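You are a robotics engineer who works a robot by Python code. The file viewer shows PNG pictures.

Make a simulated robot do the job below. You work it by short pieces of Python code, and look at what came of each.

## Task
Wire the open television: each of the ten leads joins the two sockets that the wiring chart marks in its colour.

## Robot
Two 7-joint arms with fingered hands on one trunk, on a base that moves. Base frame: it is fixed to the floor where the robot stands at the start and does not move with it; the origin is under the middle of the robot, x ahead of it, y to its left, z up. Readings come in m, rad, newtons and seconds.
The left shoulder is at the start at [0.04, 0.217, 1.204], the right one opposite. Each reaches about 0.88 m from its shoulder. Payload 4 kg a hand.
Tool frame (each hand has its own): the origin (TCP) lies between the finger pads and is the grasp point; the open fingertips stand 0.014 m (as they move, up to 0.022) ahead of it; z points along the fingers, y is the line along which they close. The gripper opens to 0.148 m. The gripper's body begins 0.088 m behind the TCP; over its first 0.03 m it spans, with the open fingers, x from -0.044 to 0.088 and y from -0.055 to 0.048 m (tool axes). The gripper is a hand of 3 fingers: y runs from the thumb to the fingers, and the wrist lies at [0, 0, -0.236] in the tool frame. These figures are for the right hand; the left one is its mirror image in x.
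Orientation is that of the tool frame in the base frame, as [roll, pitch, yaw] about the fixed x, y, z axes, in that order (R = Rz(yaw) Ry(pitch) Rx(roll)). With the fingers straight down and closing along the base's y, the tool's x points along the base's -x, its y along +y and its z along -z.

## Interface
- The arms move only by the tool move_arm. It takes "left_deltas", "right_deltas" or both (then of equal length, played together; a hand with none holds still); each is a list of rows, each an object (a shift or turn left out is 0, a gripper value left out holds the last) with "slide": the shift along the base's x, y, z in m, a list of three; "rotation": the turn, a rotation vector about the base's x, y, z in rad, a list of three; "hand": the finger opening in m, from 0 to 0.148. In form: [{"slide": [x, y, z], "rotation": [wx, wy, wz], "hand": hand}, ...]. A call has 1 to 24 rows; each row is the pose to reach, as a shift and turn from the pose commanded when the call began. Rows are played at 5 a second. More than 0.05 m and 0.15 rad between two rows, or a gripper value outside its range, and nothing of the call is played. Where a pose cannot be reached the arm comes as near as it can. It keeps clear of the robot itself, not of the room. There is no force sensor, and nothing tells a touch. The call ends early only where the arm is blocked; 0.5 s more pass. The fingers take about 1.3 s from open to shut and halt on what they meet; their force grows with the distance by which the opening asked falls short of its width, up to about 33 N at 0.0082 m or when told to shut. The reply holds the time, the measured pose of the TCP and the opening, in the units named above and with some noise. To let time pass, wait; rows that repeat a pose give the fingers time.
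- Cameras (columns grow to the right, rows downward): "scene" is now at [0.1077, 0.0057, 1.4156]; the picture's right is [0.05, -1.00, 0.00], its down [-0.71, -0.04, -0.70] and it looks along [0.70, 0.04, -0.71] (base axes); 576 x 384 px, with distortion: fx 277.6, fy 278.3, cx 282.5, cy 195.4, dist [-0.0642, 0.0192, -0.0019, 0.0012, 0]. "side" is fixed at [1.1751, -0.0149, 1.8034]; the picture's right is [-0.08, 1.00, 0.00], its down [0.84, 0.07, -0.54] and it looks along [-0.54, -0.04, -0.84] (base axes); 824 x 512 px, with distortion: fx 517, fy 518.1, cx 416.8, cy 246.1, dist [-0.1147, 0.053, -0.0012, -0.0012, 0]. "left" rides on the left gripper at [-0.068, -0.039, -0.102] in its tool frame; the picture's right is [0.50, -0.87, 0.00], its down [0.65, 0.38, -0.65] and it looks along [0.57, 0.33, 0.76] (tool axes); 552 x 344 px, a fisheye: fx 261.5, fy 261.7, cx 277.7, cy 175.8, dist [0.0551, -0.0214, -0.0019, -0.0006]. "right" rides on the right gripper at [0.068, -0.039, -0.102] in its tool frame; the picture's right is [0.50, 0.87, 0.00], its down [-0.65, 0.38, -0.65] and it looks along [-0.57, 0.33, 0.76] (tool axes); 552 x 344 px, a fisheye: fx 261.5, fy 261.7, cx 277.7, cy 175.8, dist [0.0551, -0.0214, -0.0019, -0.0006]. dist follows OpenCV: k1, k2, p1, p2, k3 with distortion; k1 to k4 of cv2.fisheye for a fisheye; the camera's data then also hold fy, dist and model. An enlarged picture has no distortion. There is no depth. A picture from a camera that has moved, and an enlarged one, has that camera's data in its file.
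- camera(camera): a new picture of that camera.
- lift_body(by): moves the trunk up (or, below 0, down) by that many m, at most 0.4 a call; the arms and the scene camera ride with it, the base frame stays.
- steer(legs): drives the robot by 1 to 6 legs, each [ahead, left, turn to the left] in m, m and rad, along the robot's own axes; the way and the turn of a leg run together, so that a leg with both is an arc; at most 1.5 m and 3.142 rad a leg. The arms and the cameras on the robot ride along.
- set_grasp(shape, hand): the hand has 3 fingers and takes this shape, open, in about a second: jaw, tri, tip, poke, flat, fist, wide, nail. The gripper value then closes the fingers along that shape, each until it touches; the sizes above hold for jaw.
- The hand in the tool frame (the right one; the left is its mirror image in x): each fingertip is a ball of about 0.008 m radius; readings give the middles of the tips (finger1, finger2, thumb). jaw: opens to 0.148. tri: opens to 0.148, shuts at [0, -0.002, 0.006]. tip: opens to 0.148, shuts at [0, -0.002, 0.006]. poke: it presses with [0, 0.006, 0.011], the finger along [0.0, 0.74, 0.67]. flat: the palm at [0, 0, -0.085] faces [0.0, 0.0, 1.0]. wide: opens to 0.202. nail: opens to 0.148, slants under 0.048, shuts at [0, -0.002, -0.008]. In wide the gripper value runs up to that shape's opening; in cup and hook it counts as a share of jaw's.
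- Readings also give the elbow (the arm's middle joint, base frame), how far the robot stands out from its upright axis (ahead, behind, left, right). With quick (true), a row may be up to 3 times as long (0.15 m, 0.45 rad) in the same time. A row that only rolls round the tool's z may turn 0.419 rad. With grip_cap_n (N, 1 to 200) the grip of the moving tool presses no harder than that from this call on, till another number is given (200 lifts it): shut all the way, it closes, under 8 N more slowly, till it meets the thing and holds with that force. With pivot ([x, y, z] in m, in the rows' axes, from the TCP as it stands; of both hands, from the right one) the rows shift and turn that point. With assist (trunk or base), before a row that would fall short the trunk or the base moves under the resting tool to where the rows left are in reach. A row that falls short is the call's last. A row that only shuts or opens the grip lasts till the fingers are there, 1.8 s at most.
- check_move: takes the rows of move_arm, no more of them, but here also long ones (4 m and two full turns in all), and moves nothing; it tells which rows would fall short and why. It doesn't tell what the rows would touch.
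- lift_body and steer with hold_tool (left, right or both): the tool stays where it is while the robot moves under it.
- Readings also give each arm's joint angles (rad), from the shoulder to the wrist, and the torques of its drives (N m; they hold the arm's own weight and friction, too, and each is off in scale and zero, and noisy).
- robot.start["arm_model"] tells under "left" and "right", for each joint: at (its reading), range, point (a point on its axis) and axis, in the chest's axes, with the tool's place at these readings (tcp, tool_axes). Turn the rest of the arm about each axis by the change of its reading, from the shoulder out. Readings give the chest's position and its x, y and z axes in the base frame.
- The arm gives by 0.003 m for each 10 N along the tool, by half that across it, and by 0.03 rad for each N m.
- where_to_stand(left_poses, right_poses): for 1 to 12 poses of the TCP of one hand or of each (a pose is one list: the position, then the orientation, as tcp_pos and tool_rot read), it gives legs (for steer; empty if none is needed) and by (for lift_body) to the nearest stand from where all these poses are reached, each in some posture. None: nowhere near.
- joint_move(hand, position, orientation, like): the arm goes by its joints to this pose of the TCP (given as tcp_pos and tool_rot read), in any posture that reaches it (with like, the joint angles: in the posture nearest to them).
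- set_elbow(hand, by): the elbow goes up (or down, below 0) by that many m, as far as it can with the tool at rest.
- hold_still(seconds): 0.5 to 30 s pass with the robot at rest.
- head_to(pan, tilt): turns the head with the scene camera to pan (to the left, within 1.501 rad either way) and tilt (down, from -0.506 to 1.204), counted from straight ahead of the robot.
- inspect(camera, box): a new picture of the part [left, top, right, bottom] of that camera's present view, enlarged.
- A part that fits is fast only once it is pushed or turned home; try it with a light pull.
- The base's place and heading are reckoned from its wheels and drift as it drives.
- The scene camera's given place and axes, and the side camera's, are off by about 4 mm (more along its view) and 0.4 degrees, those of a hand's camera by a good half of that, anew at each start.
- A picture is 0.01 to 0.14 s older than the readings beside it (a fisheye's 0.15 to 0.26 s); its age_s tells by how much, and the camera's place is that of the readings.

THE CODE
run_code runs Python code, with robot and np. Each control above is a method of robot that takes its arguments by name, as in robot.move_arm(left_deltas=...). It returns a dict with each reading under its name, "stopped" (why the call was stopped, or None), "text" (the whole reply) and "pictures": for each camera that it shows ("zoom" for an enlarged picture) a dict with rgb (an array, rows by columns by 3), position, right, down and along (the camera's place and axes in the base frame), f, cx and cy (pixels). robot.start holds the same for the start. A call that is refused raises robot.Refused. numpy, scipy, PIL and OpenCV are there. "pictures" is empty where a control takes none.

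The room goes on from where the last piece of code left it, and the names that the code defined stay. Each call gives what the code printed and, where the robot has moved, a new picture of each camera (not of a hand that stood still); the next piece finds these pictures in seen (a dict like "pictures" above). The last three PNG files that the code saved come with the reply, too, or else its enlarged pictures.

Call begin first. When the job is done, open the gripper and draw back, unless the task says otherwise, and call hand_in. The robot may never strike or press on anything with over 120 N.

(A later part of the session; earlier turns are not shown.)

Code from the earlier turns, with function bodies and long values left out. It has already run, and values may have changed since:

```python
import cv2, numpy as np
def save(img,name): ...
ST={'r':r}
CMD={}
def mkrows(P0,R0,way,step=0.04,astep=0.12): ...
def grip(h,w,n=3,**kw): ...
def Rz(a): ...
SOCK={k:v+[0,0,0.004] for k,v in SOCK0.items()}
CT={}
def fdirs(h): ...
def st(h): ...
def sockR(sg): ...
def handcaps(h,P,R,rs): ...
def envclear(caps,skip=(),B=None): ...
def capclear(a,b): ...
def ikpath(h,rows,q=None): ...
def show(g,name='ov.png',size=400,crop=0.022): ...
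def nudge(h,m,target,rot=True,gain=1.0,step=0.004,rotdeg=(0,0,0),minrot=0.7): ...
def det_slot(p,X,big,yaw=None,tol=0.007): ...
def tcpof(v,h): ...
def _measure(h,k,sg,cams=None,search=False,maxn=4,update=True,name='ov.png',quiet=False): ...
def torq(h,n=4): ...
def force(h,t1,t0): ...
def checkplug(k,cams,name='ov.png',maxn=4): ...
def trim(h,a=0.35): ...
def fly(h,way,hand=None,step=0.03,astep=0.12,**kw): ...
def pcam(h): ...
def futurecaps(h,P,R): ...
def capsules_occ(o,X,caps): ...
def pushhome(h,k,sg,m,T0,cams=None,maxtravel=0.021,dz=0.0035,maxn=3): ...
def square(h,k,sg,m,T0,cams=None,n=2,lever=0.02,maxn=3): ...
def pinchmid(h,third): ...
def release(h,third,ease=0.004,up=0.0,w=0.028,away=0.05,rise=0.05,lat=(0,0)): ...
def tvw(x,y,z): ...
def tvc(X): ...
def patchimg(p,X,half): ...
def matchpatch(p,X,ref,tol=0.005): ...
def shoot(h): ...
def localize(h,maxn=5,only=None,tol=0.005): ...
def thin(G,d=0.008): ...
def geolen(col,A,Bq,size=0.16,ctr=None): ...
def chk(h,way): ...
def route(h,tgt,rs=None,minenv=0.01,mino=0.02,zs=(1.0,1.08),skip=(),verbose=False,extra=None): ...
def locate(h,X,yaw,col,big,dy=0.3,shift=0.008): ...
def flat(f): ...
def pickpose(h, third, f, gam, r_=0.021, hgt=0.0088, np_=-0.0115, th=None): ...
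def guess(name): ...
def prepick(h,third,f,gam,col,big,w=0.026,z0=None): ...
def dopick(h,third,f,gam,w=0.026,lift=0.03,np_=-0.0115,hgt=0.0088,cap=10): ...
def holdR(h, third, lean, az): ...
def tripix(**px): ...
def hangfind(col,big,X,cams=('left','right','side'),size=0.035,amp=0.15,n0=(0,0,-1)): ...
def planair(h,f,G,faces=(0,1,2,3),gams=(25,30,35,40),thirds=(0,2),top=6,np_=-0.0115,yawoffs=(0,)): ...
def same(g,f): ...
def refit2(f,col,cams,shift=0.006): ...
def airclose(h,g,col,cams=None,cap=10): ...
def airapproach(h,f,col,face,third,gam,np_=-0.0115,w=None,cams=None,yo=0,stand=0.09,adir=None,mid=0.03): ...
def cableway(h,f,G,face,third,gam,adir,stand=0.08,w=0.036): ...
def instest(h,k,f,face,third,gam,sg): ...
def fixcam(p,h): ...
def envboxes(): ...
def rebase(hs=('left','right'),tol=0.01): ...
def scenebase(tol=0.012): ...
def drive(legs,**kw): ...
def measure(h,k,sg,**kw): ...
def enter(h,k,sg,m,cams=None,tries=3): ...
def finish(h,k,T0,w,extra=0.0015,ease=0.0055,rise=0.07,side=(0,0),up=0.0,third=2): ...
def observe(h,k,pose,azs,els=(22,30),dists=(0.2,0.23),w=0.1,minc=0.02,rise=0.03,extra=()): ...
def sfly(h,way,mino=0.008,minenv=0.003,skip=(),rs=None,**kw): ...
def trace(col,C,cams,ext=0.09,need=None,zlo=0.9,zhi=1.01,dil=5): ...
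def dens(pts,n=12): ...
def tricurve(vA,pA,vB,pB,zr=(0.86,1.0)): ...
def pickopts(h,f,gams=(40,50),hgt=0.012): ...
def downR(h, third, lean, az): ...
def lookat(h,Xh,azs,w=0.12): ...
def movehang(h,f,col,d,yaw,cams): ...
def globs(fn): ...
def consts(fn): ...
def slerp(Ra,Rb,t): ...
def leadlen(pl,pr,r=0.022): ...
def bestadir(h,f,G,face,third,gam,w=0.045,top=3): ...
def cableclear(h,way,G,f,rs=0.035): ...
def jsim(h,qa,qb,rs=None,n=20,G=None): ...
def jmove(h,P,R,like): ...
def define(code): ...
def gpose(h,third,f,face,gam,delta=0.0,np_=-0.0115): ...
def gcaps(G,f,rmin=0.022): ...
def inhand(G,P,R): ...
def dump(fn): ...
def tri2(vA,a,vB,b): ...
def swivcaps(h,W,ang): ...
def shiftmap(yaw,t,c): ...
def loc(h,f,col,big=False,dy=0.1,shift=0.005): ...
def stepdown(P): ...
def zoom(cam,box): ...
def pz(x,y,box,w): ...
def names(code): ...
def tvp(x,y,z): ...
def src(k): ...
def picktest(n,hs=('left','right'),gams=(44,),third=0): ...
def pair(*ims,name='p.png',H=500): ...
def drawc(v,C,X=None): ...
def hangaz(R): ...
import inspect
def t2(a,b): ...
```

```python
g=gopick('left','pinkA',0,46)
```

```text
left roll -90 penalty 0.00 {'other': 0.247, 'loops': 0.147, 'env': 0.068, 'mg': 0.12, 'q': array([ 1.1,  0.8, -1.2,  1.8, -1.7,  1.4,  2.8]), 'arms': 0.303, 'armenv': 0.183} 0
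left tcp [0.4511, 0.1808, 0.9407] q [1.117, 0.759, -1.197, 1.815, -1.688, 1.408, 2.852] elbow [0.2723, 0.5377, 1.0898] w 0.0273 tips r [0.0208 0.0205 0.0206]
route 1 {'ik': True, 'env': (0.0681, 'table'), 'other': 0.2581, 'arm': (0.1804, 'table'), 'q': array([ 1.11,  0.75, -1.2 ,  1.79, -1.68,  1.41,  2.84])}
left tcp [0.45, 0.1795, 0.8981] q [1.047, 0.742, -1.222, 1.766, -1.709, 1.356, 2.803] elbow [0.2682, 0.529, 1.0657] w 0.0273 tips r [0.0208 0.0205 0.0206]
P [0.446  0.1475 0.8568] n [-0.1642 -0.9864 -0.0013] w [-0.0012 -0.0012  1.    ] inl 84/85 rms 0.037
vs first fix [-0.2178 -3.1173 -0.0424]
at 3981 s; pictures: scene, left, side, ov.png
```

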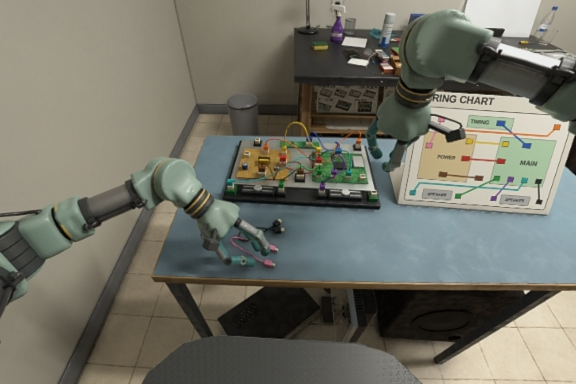

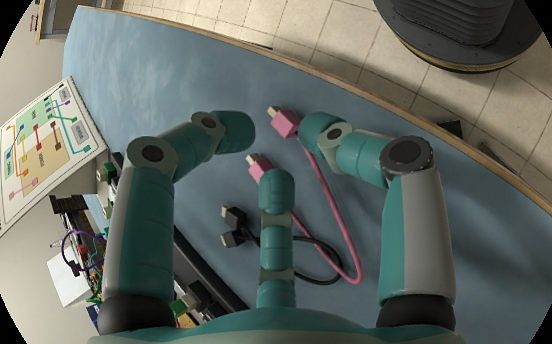

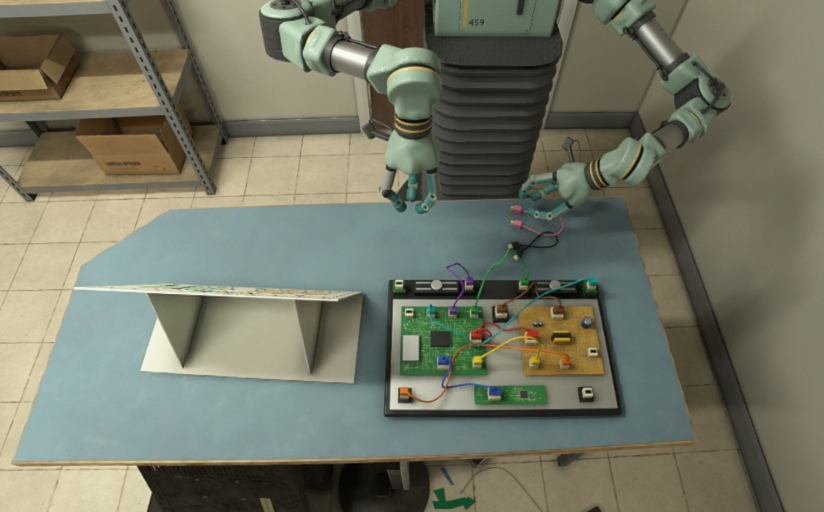

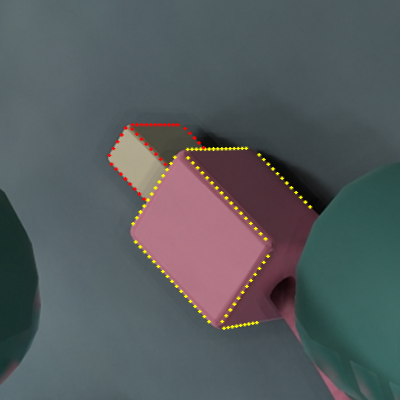

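```python
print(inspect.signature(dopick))
dopick('left',0,g,np.radians(46))
GAP['left']=0;THIRD['left']=0
pair(zrgb('side',[490,160,610,270]),zrgb('scene',[200,200,310,285]),H=600)
```

```text
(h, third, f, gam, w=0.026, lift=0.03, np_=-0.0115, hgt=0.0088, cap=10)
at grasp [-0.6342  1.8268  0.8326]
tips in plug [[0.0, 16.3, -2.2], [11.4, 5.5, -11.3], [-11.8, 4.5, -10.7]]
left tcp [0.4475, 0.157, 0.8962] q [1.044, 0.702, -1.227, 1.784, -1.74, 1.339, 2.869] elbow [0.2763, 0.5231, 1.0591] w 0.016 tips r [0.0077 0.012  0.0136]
at 3990 s; pictures: scene, left, side, p.png
```

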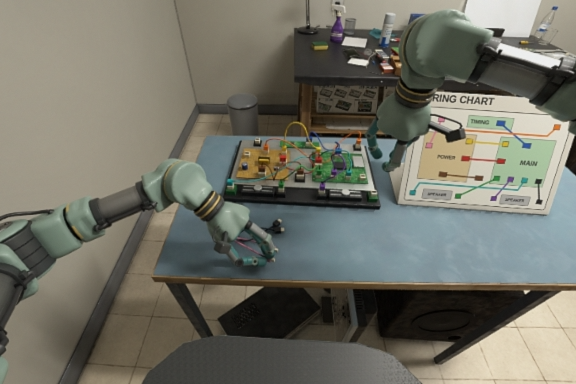

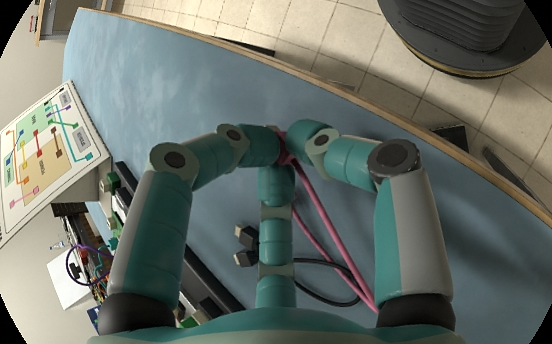

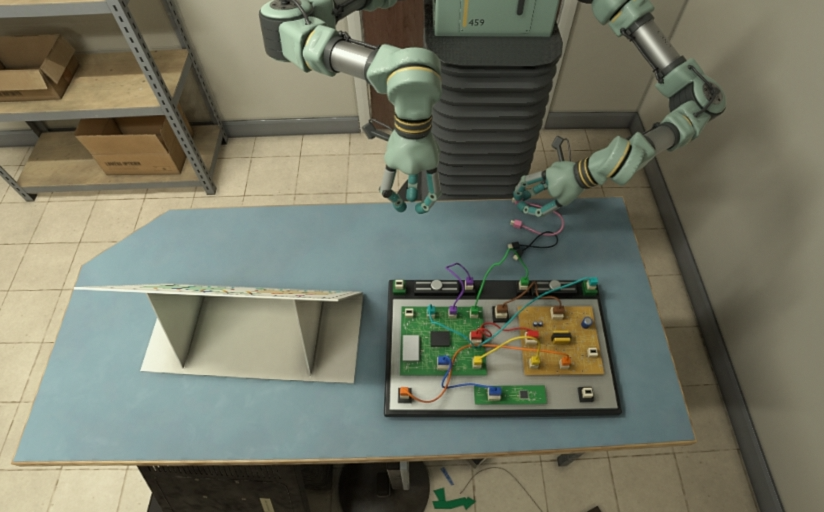

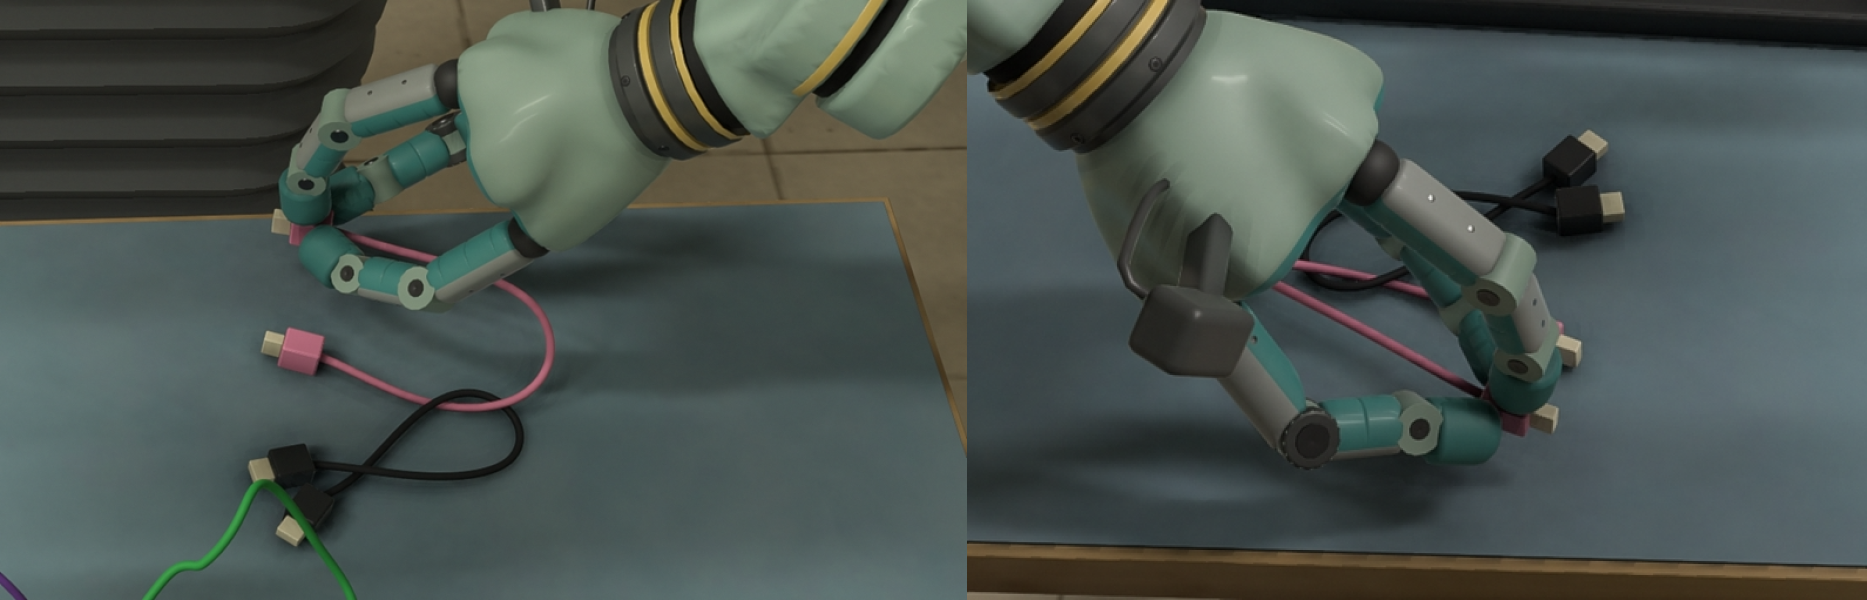

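```python
grip('left',0.0,n=2,grip_cap_n=8)
P0,R0=CMD['left']
Wl=[(np.array([0.47,0.165,0.94]),Rz(np.radians(8))@R0),(np.array([0.52,0.18,0.99]),Rz(np.radians(15))@R0)]
print(armok('left',Wl));print(run1('left',Wl,step=0.006))
pair(zrgb('side',[490,160,610,270]),zrgb('scene',[190,170,320,285]),H=600)
```

```text
None
left tcp [0.5199, 0.1801, 0.9907] q [0.998, 0.595, -0.784, 1.73, -2.054, 1.71, 3.018] elbow [0.2944, 0.4962, 1.05] w 0.0159 tips r [0.0064 0.013  0.0125]
True
at 4010 s; pictures: scene, left, side, p.png
```

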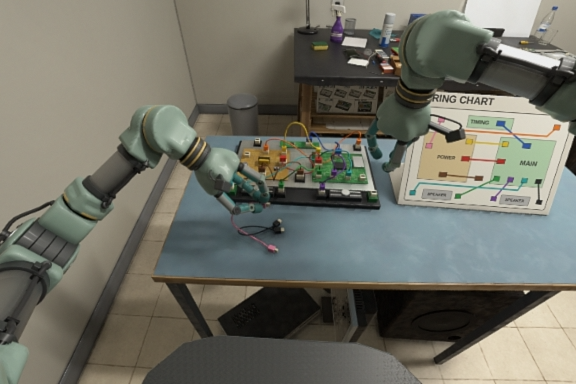

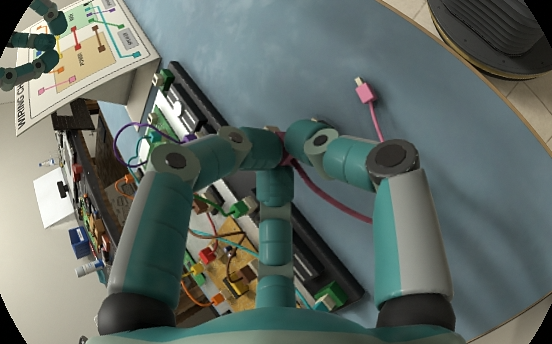

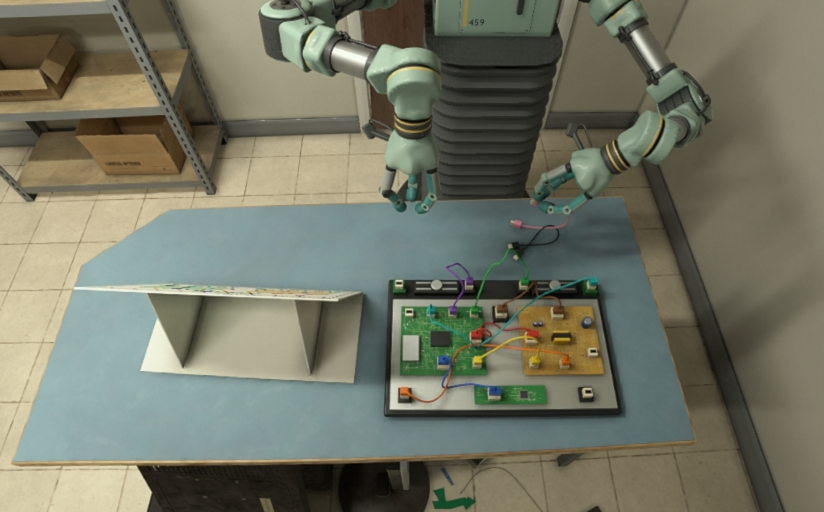

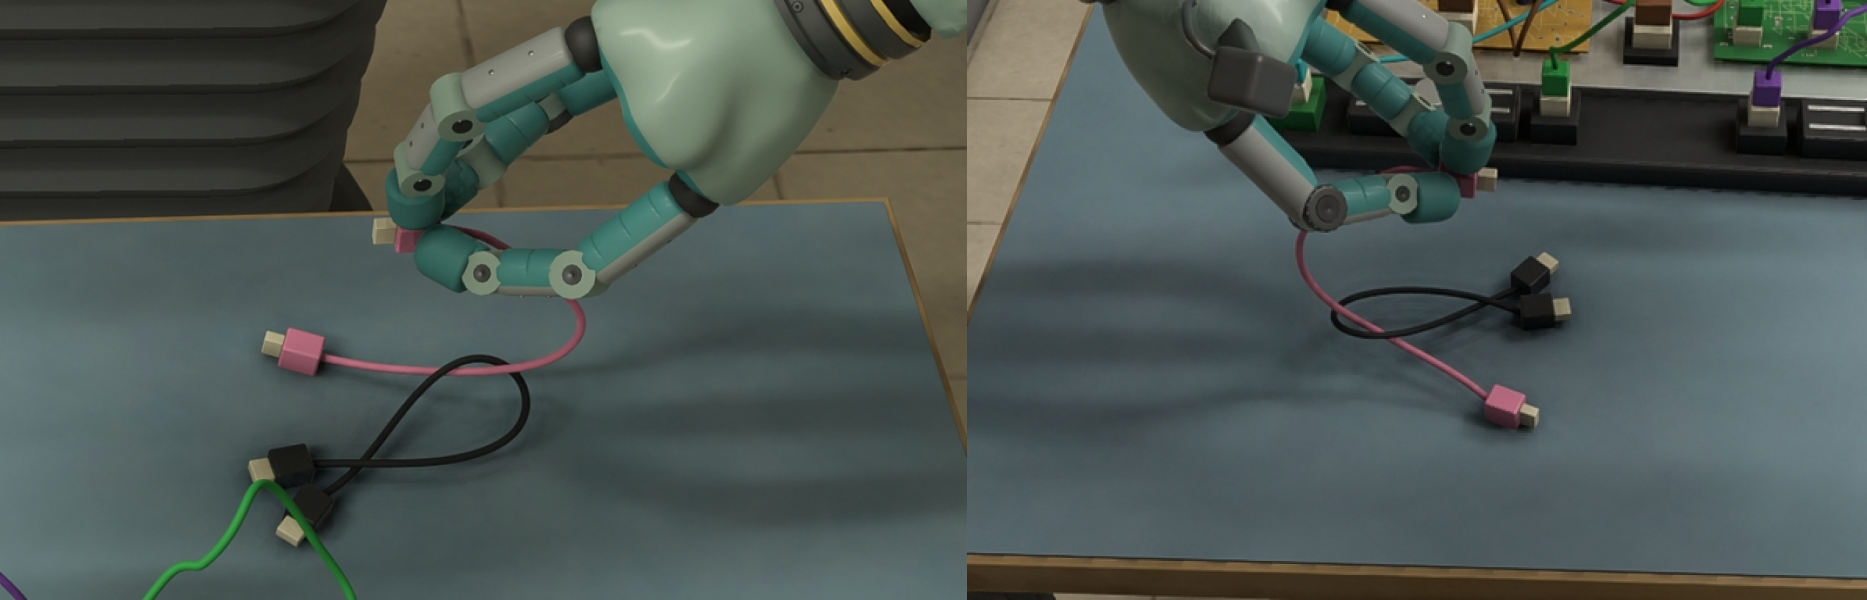

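```python
print(robot.start['arm_model']['left']['range'])
P0,R0=CMD['left'];q0=np.array(ST['r']['left_joint angles'])
for yw in (-30,-15,0):
  for ro in (-25,0,25):
    R=Rz(np.radians(yw))@R0@Rz(np.radians(ro));qs,ok=ikpath('left',mkrows(P0,R0,[(np.array([0.52,0.22,1.04]),R)],step=0.02,astep=0.1),q=q0.copy());print(yw,ro,ok,np.round(qs[-1],2) if len(qs) else None)
```

```text
[[-1.15192, 2.96706], [-0.40143, 2.56563], [-2.56563, 2.56563], [0.03491, 2.51327], [-2.86234, 2.86234], [-2.86234, 2.86234], [-3.00197, 3.00197]]
-30 -25 True [ 1.32  0.54 -1.03  1.26 -1.88  2.14  2.59]
-30 0 True [ 1.33  0.55 -1.06  1.26 -1.85  2.12  2.16]
-30 25 True [ 1.34  0.55 -1.09  1.26 -1.82  2.09  1.73]
-15 -25 True [ 1.15  0.58 -0.78  1.48 -2.01  2.05  2.96]
-15 0 True [ 1.2   0.62 -0.89  1.48 -1.88  1.94  2.56]
-15 25 True [ 1.22  0.63 -0.93  1.48 -1.85  1.91  2.13]
0 -25 True [ 0.9   0.37 -0.26  1.68 -2.68  2.49  2.97]
0 0 True [ 1.07  0.65 -0.72  1.68 -2.01  1.84  2.93]
0 25 True [ 1.11  0.69 -0.8   1.68 -1.93  1.76  2.52]
at 4010 s; pictures: none, as the robot has not moved
```

```python
R=Rz(np.radians(-15))@R0@Rz(np.radians(10))
print(run1('left',[(np.array([0.525,0.22,1.035]),R)],step=0.004))
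pair(zrgb('side',[480,150,620,280]),zrgb('scene',[180,150,320,285]),H=600)
```

```text
left tcp [0.526, 0.2202, 1.0359] q [1.215, 0.62, -0.911, 1.468, -1.871, 1.927, 2.384] elbow [0.3136, 0.5031, 1.113] w 0.0162 tips r [0.0055 0.0131 0.0143]
True
at 4025 s; pictures: scene, left, side, p.png
```

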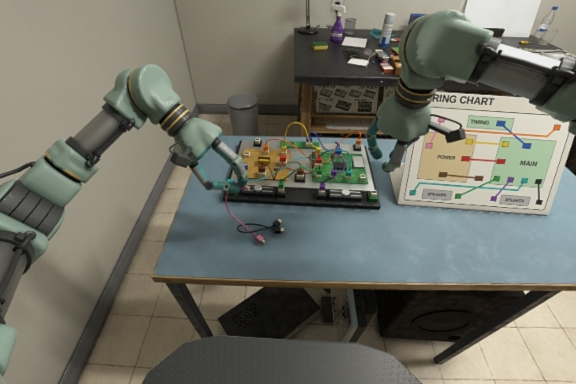

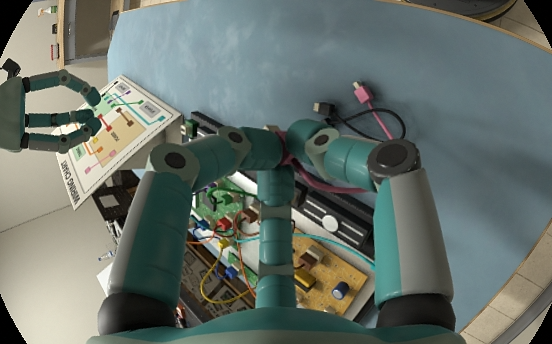

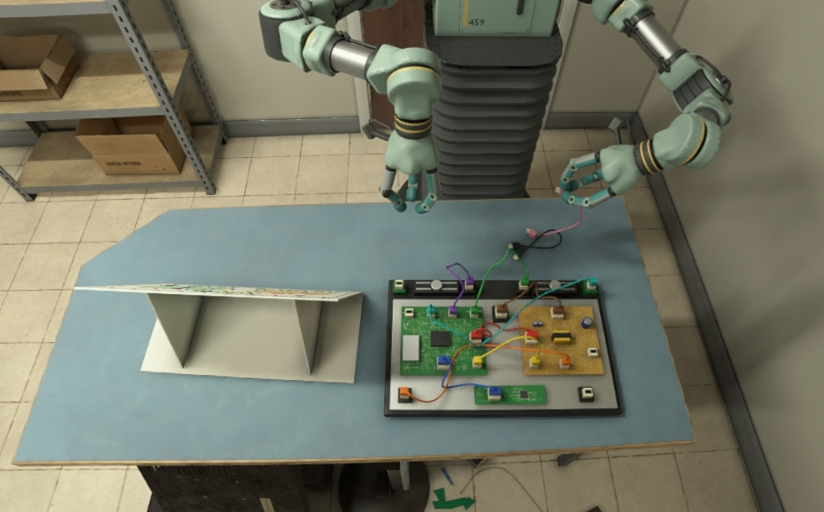

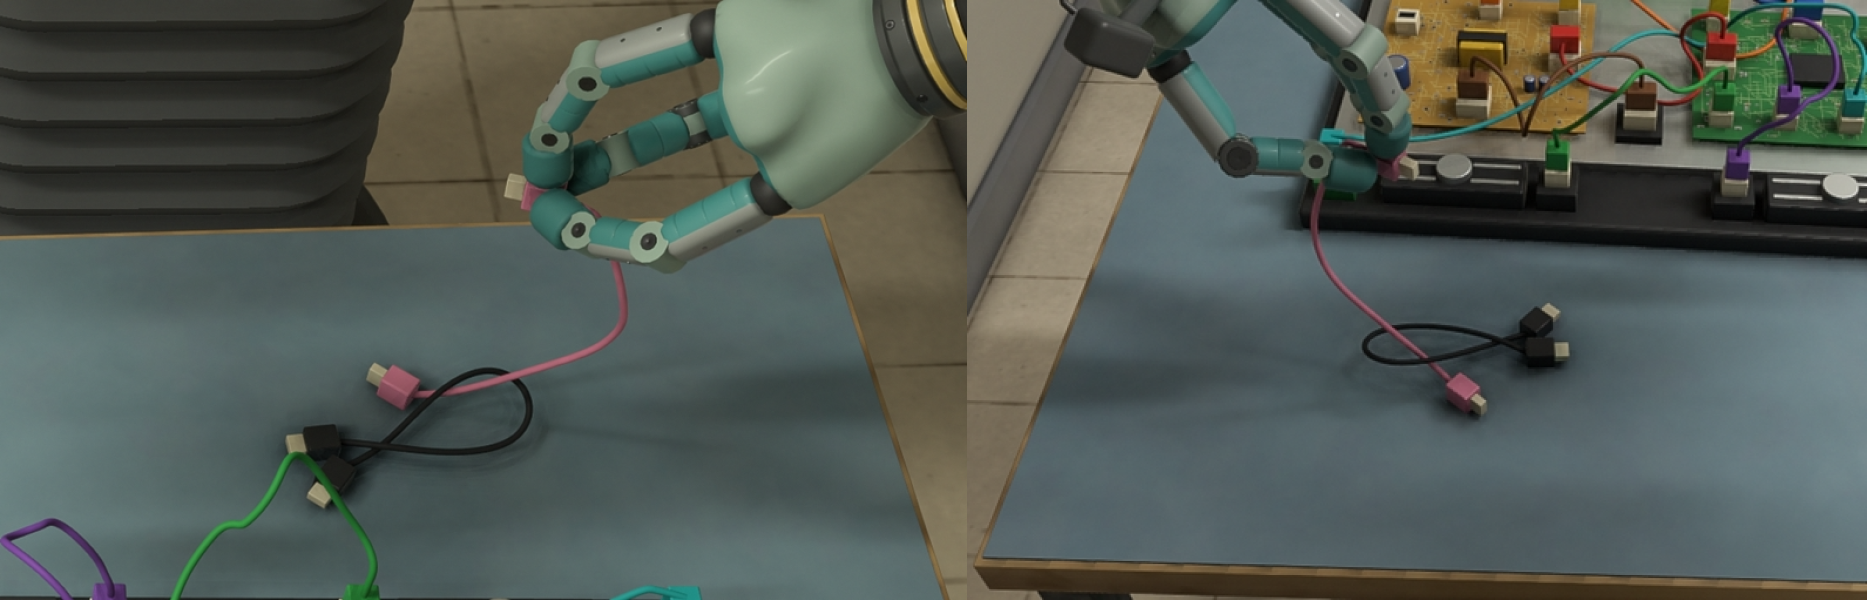

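```python
print(run1('left',[(np.array([0.545,0.21,1.075]),CMD['left'][1])],step=0.003))
a=zrgb('side',[480,150,620,280]);b=zrgb('scene',[180,150,320,285])
print(run1('left',[(np.array([0.555,0.205,1.10]),CMD['left'][1])],step=0.003))
c=zrgb('side',[480,150,620,280]);d=zrgb('scene',[180,150,320,285])
import cv2
rs=lambda i:cv2.resize(np.array(i),(900,570))
save(np.vstack([np.hstack([rs(a),rs(b)]),np.hstack([rs(c),rs(d)])]),'p.png')
```

```text
left tcp [0.5449, 0.2101, 1.0756] q [1.323, 0.562, -0.935, 1.365, -1.868, 1.983, 2.374] elbow [0.3358, 0.4862, 1.1441] w 0.0158 tips r [0.0055 0.0128 0.0143]
True
left tcp [0.5553, 0.2039, 1.1009] q [1.386, 0.531, -0.949, 1.309, -1.866, 2.011, 2.365] elbow [0.3454, 0.4746, 1.1578] w 0.0161 tips r [0.0055 0.0128 0.0143]
True
at 4048 s; pictures: scene, left, side, p.png
```

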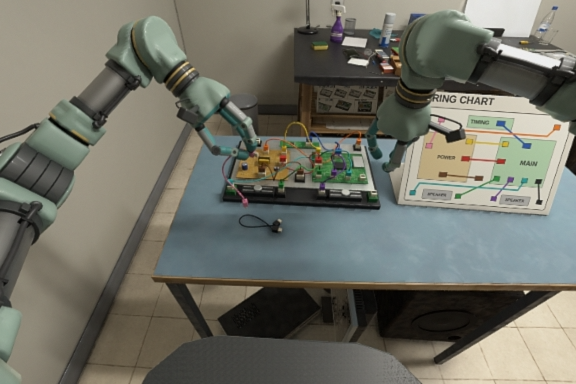

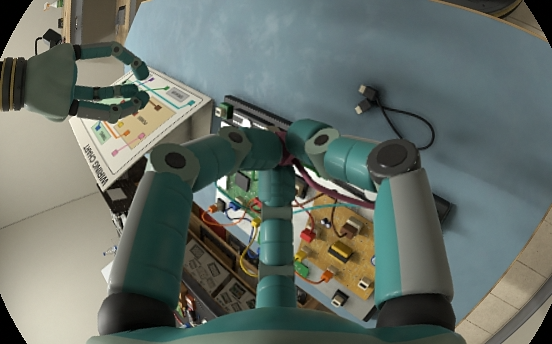

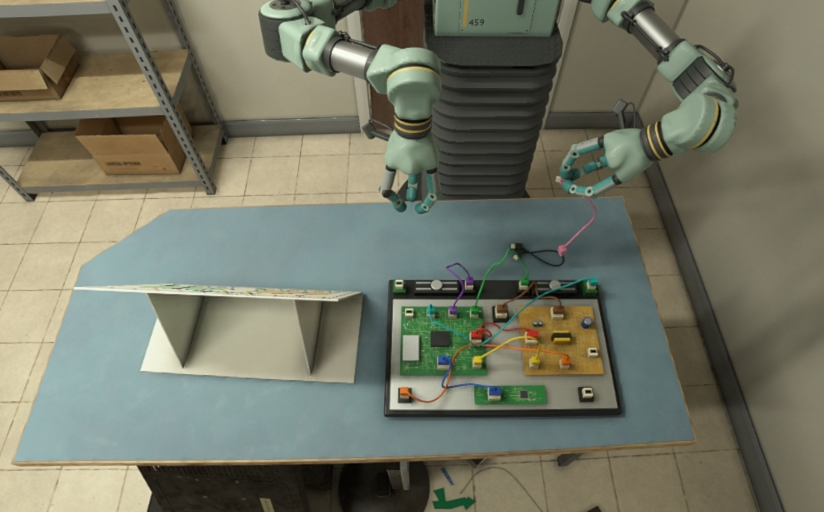

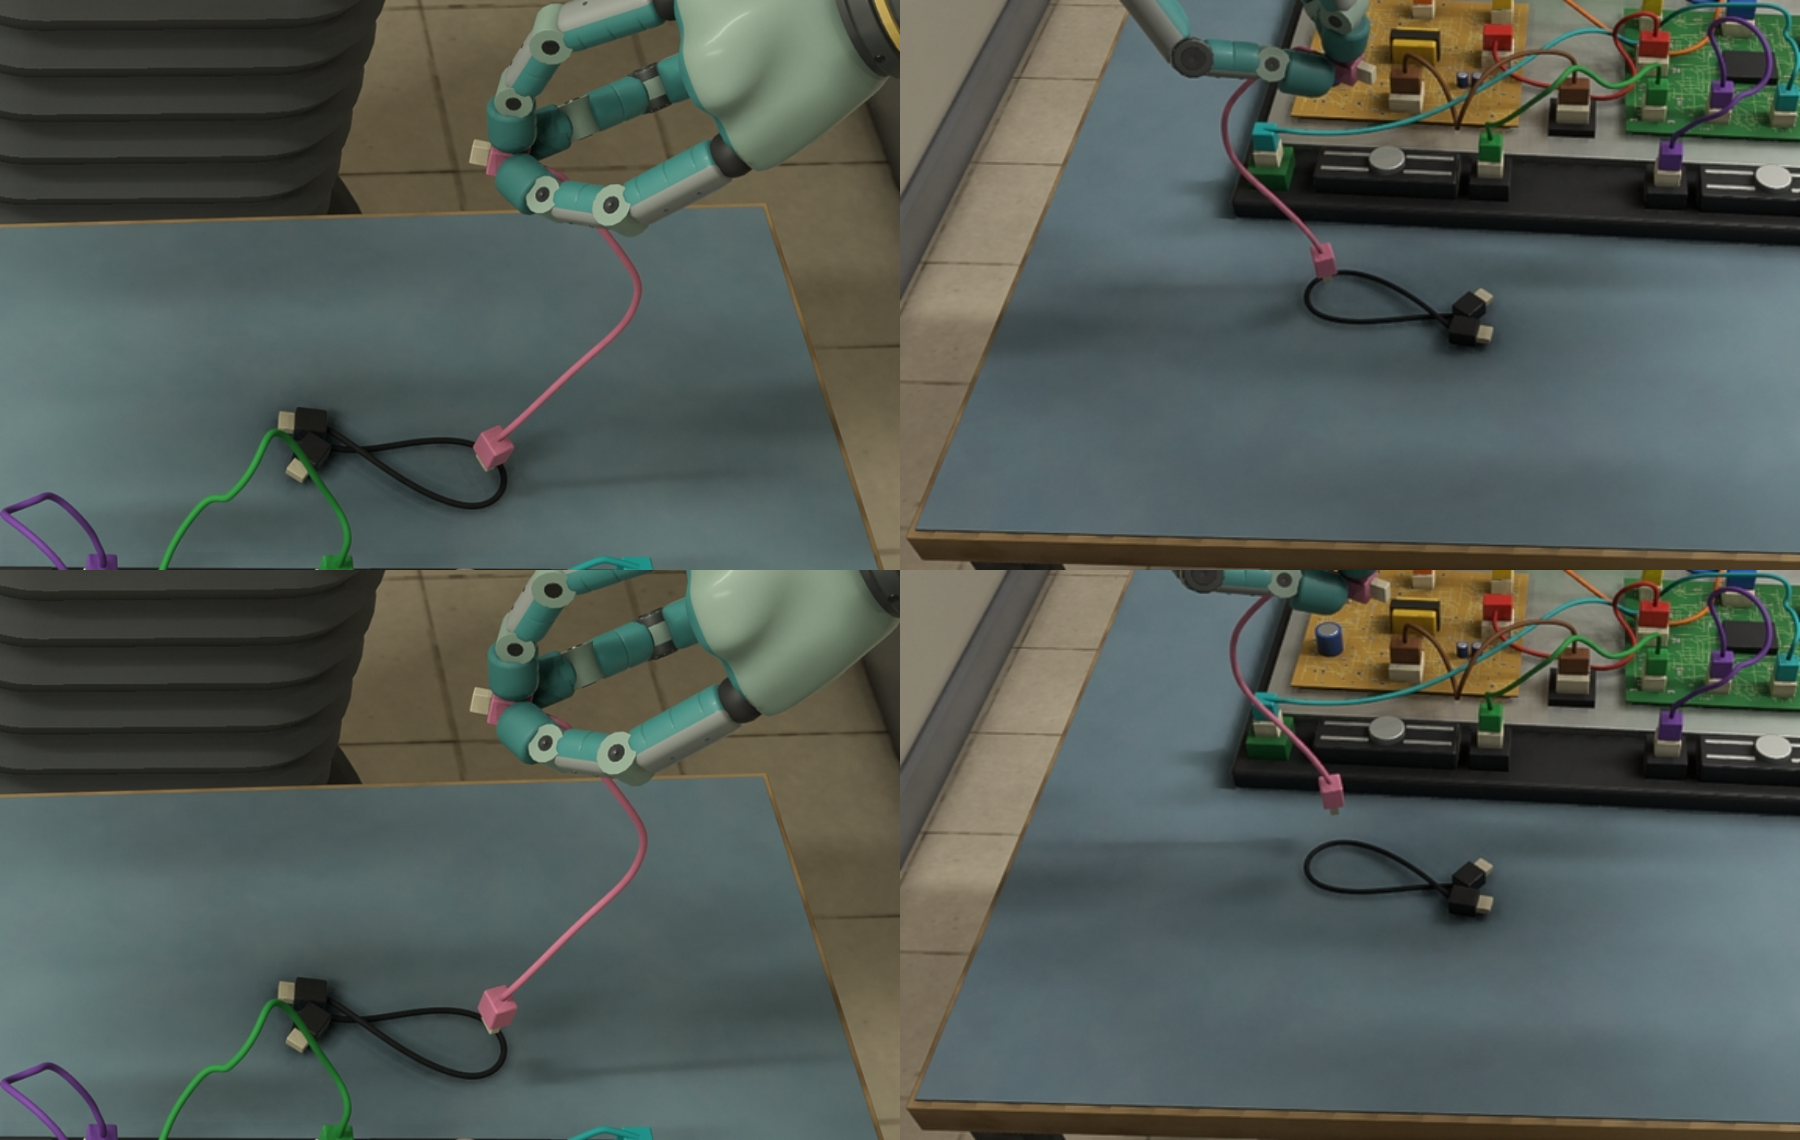

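```python
print(tohang('left',P=(0.55,0.11,1.26)))
pair(zrgb('side',[400,60,620,260]),zrgb('scene',[170,40,400,260]),H=600)
```

```text
(85, 20, array([ 1.5596,  0.3338, -0.7871,  1.2212, -1.7966,  1.9672,  2.5094]))
{'env': (0.1586, 'chart'), 'hands': 0.1074, 'dist': 0, 'arm': (0.237, 'table'), 'body': 0.316, 'ikleft': True, 'ikright': True, 'L': 0.0, 'th': 0, 'loops': 0.117}
left tcp [0.5494, 0.1111, 1.2592] q [1.567, 0.337, -0.784, 1.239, -1.789, 1.963, 2.531] elbow [0.3754, 0.4158, 1.2226] w 0.0158 tips r [0.0055 0.0128 0.0143]
right tcp [0.6088, -0.0752, 1.0669] q [1.796, 0.614, -1.599, 1.604, 2.183, -1.913, -0.412] elbow [0.3959, -0.3011, 1.2709] w 0.0194 tips r [0.0169 0.0173 0.0182]
True
at 4059 s; pictures: scene, left, side, p.png
```

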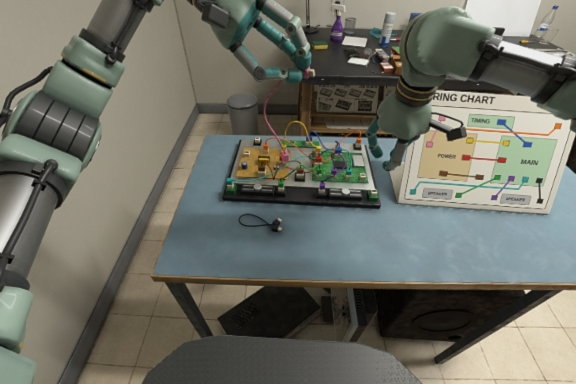

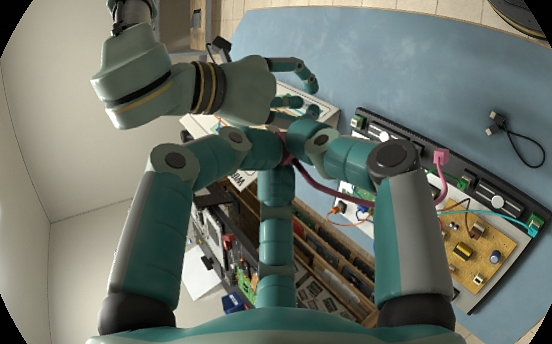

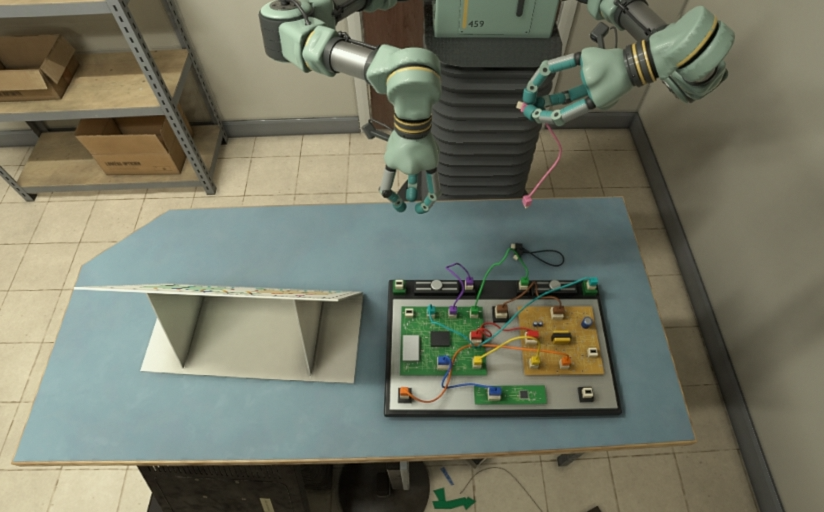

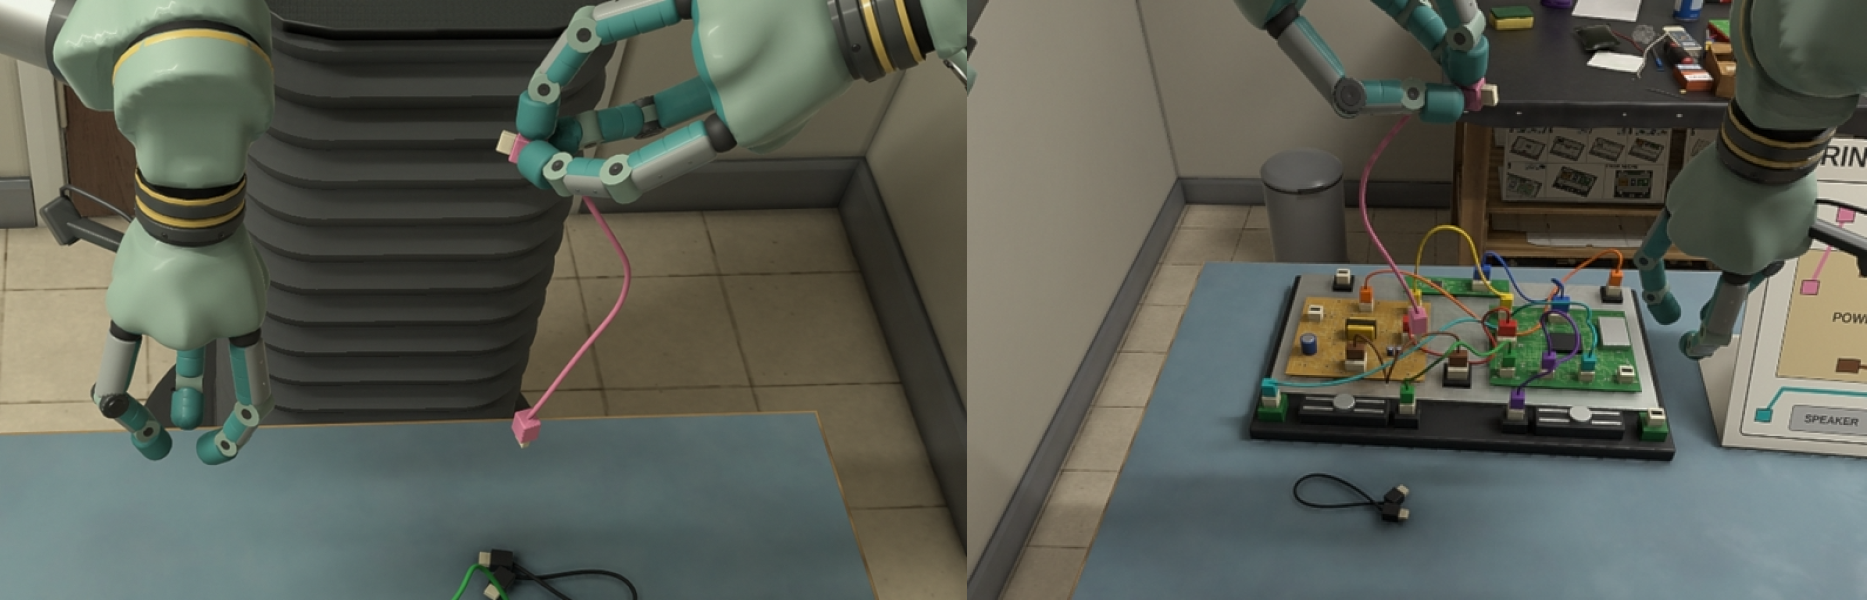

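```python
X0=tripix(side=(527,201),scene=(285,157))
ff=findhang('pink',X0);show(ff)
src('hangline');src('airgrab');src('tostand');src('grab')
```

```text
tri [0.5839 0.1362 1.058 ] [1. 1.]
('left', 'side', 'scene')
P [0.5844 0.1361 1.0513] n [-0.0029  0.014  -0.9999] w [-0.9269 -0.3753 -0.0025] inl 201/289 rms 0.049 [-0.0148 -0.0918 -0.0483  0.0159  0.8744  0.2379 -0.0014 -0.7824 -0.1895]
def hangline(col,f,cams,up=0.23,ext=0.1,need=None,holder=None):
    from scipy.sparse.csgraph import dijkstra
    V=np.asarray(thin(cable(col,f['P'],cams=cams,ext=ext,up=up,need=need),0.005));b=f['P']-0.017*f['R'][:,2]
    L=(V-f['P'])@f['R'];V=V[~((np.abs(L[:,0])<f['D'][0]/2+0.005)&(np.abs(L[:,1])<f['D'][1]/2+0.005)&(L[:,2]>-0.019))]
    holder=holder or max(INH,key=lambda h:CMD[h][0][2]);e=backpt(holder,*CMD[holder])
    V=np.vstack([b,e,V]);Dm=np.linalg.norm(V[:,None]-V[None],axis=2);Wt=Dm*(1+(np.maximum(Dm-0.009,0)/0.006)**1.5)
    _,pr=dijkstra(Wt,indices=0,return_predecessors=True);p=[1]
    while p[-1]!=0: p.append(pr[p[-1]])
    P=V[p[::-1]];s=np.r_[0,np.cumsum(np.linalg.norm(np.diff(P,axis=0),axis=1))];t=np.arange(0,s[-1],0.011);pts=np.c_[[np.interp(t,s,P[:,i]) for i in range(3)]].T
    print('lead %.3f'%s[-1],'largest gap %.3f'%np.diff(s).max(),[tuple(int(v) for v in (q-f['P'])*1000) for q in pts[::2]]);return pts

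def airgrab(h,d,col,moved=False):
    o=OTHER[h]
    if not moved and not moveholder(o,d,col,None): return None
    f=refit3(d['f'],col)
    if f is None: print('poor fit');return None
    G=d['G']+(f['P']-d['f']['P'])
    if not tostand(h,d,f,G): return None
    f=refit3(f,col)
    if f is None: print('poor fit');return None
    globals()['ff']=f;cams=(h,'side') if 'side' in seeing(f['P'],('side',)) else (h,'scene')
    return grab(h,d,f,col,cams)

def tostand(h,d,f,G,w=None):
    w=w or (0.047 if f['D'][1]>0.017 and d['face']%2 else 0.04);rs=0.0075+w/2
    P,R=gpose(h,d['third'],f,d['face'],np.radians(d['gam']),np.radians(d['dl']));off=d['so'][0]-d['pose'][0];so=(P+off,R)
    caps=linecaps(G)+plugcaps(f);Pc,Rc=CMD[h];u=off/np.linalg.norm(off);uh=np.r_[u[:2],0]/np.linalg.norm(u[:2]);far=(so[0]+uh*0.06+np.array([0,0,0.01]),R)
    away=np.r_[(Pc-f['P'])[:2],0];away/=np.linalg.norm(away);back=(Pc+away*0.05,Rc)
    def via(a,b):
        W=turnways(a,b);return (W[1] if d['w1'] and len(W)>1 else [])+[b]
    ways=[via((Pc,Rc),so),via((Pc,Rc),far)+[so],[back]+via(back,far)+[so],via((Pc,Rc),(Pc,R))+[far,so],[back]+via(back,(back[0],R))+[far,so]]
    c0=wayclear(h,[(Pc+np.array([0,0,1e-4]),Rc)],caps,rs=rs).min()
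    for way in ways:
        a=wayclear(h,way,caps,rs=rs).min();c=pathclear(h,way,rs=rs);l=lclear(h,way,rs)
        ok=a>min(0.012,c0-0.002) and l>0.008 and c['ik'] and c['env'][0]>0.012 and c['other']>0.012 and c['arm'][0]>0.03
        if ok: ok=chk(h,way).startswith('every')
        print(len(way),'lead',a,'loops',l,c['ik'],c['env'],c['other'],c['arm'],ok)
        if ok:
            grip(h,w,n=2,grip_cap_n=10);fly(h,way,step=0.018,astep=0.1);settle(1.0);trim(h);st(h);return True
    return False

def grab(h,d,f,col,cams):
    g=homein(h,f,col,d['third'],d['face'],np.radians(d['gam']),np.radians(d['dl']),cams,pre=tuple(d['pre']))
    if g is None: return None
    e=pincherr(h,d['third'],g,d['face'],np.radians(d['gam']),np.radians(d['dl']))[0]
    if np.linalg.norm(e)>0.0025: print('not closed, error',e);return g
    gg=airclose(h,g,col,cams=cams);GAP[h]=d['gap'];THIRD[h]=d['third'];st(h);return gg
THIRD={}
at 4059 s; pictures: ov.png
```

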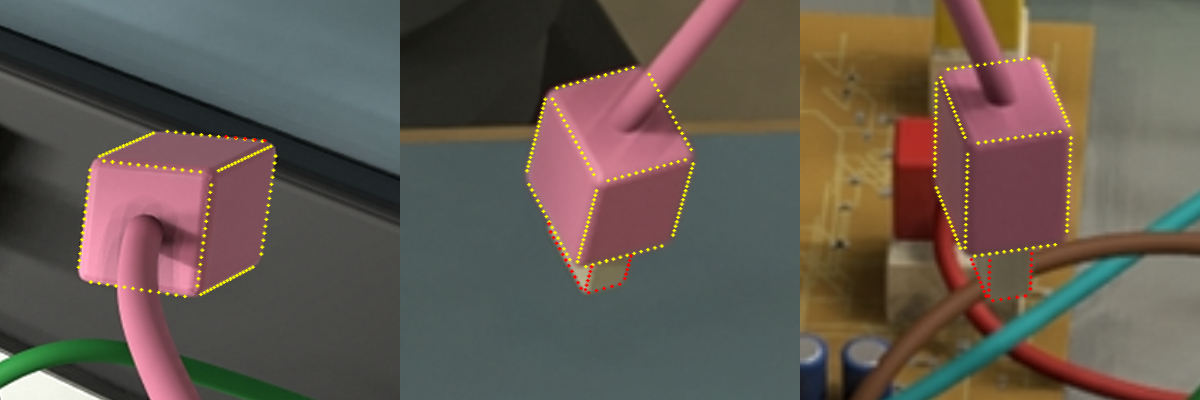

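```python
G=hangline('pink',ff,('side','scene'),holder='left')
gtable('right',ff,G,gams=(18,22,26))
for face in range(4):
    fs=dict(P=SOCK['pink2'],R=sockR(1),D=ff['D']);t=gpose('right',0,fs,face,0)[1]@fdirs('right')[0];print(face,np.degrees(np.arctan2(t[1],t[0])).round())
```

```text
lead 0.217 largest gap 0.035 [(0, 0, 16), (0, 7, 35), (-3, 14, 56), (-9, 23, 74), (-11, 32, 94), (-17, 37, 114), (-20, 33, 135), (-25, 21, 153), (-25, 8, 170), (-26, -7, 185)]
face 0 third 0 az -158   g18 cab -8.2 oth -39.2 gap 0  g22 cab  1.8 oth -23.6 gap 0  g26 cab  6.3 oth -8.3 gap 0
face 0 third 2 az -158   g18 cab -8.2 oth -39.2 gap 2  g22 cab  1.8 oth -23.6 gap 2  g26 cab  6.3 oth -8.3 gap 2
face 1 third 0 az  111   g18 cab -44.6 oth -72.8 gap 2  g22 cab -39.0 oth -64.0 gap 0  g26 cab -31.6 oth -50.9 gap 0
face 1 third 2 az  111   g18 cab -44.6 oth -72.8 gap 1  g22 cab -39.0 oth -64.0 gap 2  g26 cab -31.6 oth -50.9 gap 2
face 2 third 0 az   22   g18 cab -3.8 oth -7.0 gap 0  g22 cab  0.6 oth  7.8 gap 0  g26 cab  4.5 oth 22.9 gap 0
face 2 third 2 az   22   g18 cab -3.8 oth -7.0 gap 2  g22 cab  0.6 oth  7.8 gap 2  g26 cab  4.5 oth 22.9 gap 2
face 3 third 0 az  -67   g18 cab 16.4 oth  6.8 gap 0  g22 cab 16.2 oth 19.2 gap 0  g26 cab 16.0 oth 32.1 gap 0
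face 3 third 2 az  -67   g18 cab 16.4 oth  6.8 gap 2  g22 cab 16.2 oth 19.2 gap 2  g26 cab 16.0 oth 32.1 gap 2
0 94.0
1 4.0
2 -86.0
3 -176.0
at 4059 s; pictures: 8663_zoom.png, 8665_zoom.png
```

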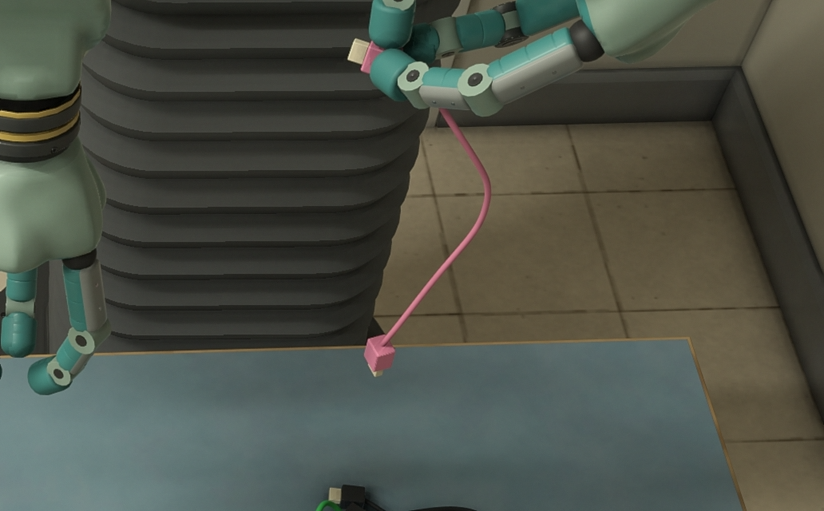

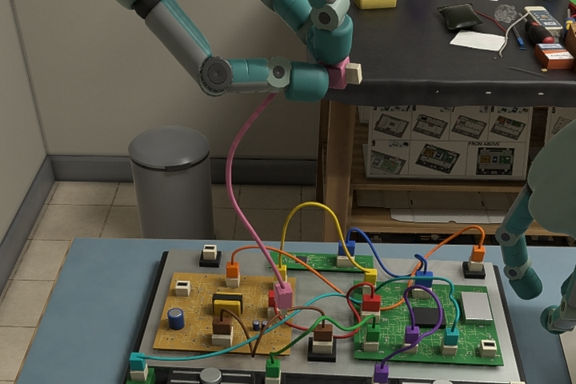

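```python
FUT=(0.155,0,0.3,0)
q0=np.array(ST['r']['right_joint angles'])
for third in (0,1,2):
    d=mkd('right',ff,G,3,third,23)
    for w1 in turnways(CMD['right'],d['so']):
        q,mg=ikvia('right',q0,CMD['right'],d['pose'],ways=w1+[d['so']]);print(third,len(w1),None if q is None else q.round(2),mg)
    fs=dict(P=SOCK['pink2'],R=sockR(1),D=ff['D']);Pi,Ri=gpose('right',third,fs,3,np.radians(23),0)
    hc=handcaps('right',Pi,Ri,[0.014]*3);print('   ins',envclear(hc,skip=('pink2',)),round(capclear(hc,loopcaps()),3),'cam',tvc(Pi+Ri@CT['right'][0]).round())
    with standat(*FUT): print('   ',[q.round(2) for q in iksols('right',Pi,Ri,False) if q[5]<0][:3])
for third in (0,1,2):
    fs=dict(P=SOCK['pink1'],R=sockR(1),D=ff['D']);Pi,Ri=gpose('left',third,fs,3,np.radians(17),0)
    hc=handcaps('left',Pi,Ri,[0.014]*3);print('left',third,envclear(hc,skip=('pink1',)),round(capclear(hc,loopcaps()),3),'cam',tvc(Pi+Ri@CT['left'][0]).round())
    with standat(*FUT): print('   ',[q.round(2) for q in iksols('left',Pi,Ri,False) if q[5]>0][:3])
```

```text
0 0 [ 1.51  0.18 -1.1   1.09  2.36 -2.1  -2.31] 0.4474615945399556
0 2 None -1
   ins (0.0089, 'power') 0.018 cam [139.  82. 988.]
    [array([ 1.37,  0.09, -1.35,  0.82,  1.43, -1.64, -0.55]), array([ 1.55,  0.08, -1.86,  0.82,  1.77, -1.37, -0.55]), array([ 1.21,  0.  , -0.82,  0.81,  1.05, -1.85, -0.64])]
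1 0 [ 1.87  0.2  -1.92  1.09  2.78 -1.51  1.41] 0.029999999999999805
1 2 None -1
   ins (0.0089, 'power') 0.025 cam [ 246.  151. 1034.]
    [array([ 1.58,  0.07, -1.96,  0.82,  1.84, -1.31, -2.66]), array([ 1.28,  0.05, -1.07,  0.82,  1.24, -1.77, -2.68]), array([ 1.73, -0.04, -2.48,  0.82,  2.26, -1.02, -2.8 ])]
2 0 [ 1.69  0.23 -1.51  1.09  2.52 -1.77 -0.44] 0.2900231696787037
   ins (0.0089, 'power') 0.025 cam [137. 218. 988.]
    [array([ 1.49,  0.1 , -1.7 ,  0.82,  1.66, -1.46,  1.55]), array([ 1.31,  0.07, -1.18,  0.82,  1.32, -1.72,  1.53]), array([ 1.17, -0.04, -0.68,  0.81,  0.94, -1.89,  1.41])]
left 0 (0.0014, 'cap') 0.023 cam [ 68. 241. 999.]
    [array([ 1.55, -0.01, -1.78,  0.95, -2.05,  1.36,  1.36]), array([ 1.73, -0.1 , -2.24,  0.95, -1.48,  1.04,  1.42]), array([ 1.31, -0.03, -1.22,  0.95, -2.69,  1.74,  1.1 ])]
left 1 (0.0014, 'cap') 0.023 cam [ 182.  173. 1033.]
    [array([ 1.54, -0.01, -1.78,  0.95, -2.05,  1.36, -0.74]), array([ 1.32, -0.03, -1.24,  0.95, -2.67,  1.72, -0.98]), array([ 1.79, -0.16, -2.42,  0.95, -1.22,  0.93, -0.71])]
left 2 (0.0014, 'cap') 0.023 cam [ 68. 104. 999.]
    [array([ 1.62, -0.04, -1.95,  0.95, -1.84,  1.24, -2.79]), array([ 1.79, -0.16, -2.42,  0.95, -1.22,  0.93, -2.8 ]), array([ 1.4 , -0.01, -1.44,  0.95, -2.44,  1.59, -2.97])]
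at 4059 s; pictures: none, as the robot has not moved
```

```python
d=mkd('right',ff,G,3,0,24)
print(tostand('right',d,ff,G))
pair(zrgb('side',[400,60,620,260]),zrgb('scene',[200,40,430,260]),H=600)
```

```text
1 lead 0.044 loops 0.082 True (0.1357, 'plug_purple2') 0.0712 (0.2244, 'chart') True
right tcp [0.6111, 0.0704, 1.0669] q [1.506, 0.278, -1.075, 1.058, 2.431, -2.18, -2.375] elbow [0.4396, -0.1899, 1.1889] w 0.0397 tips r [0.0277 0.0283 0.0279]
True
at 4065 s; pictures: scene, right, side, p.png
```

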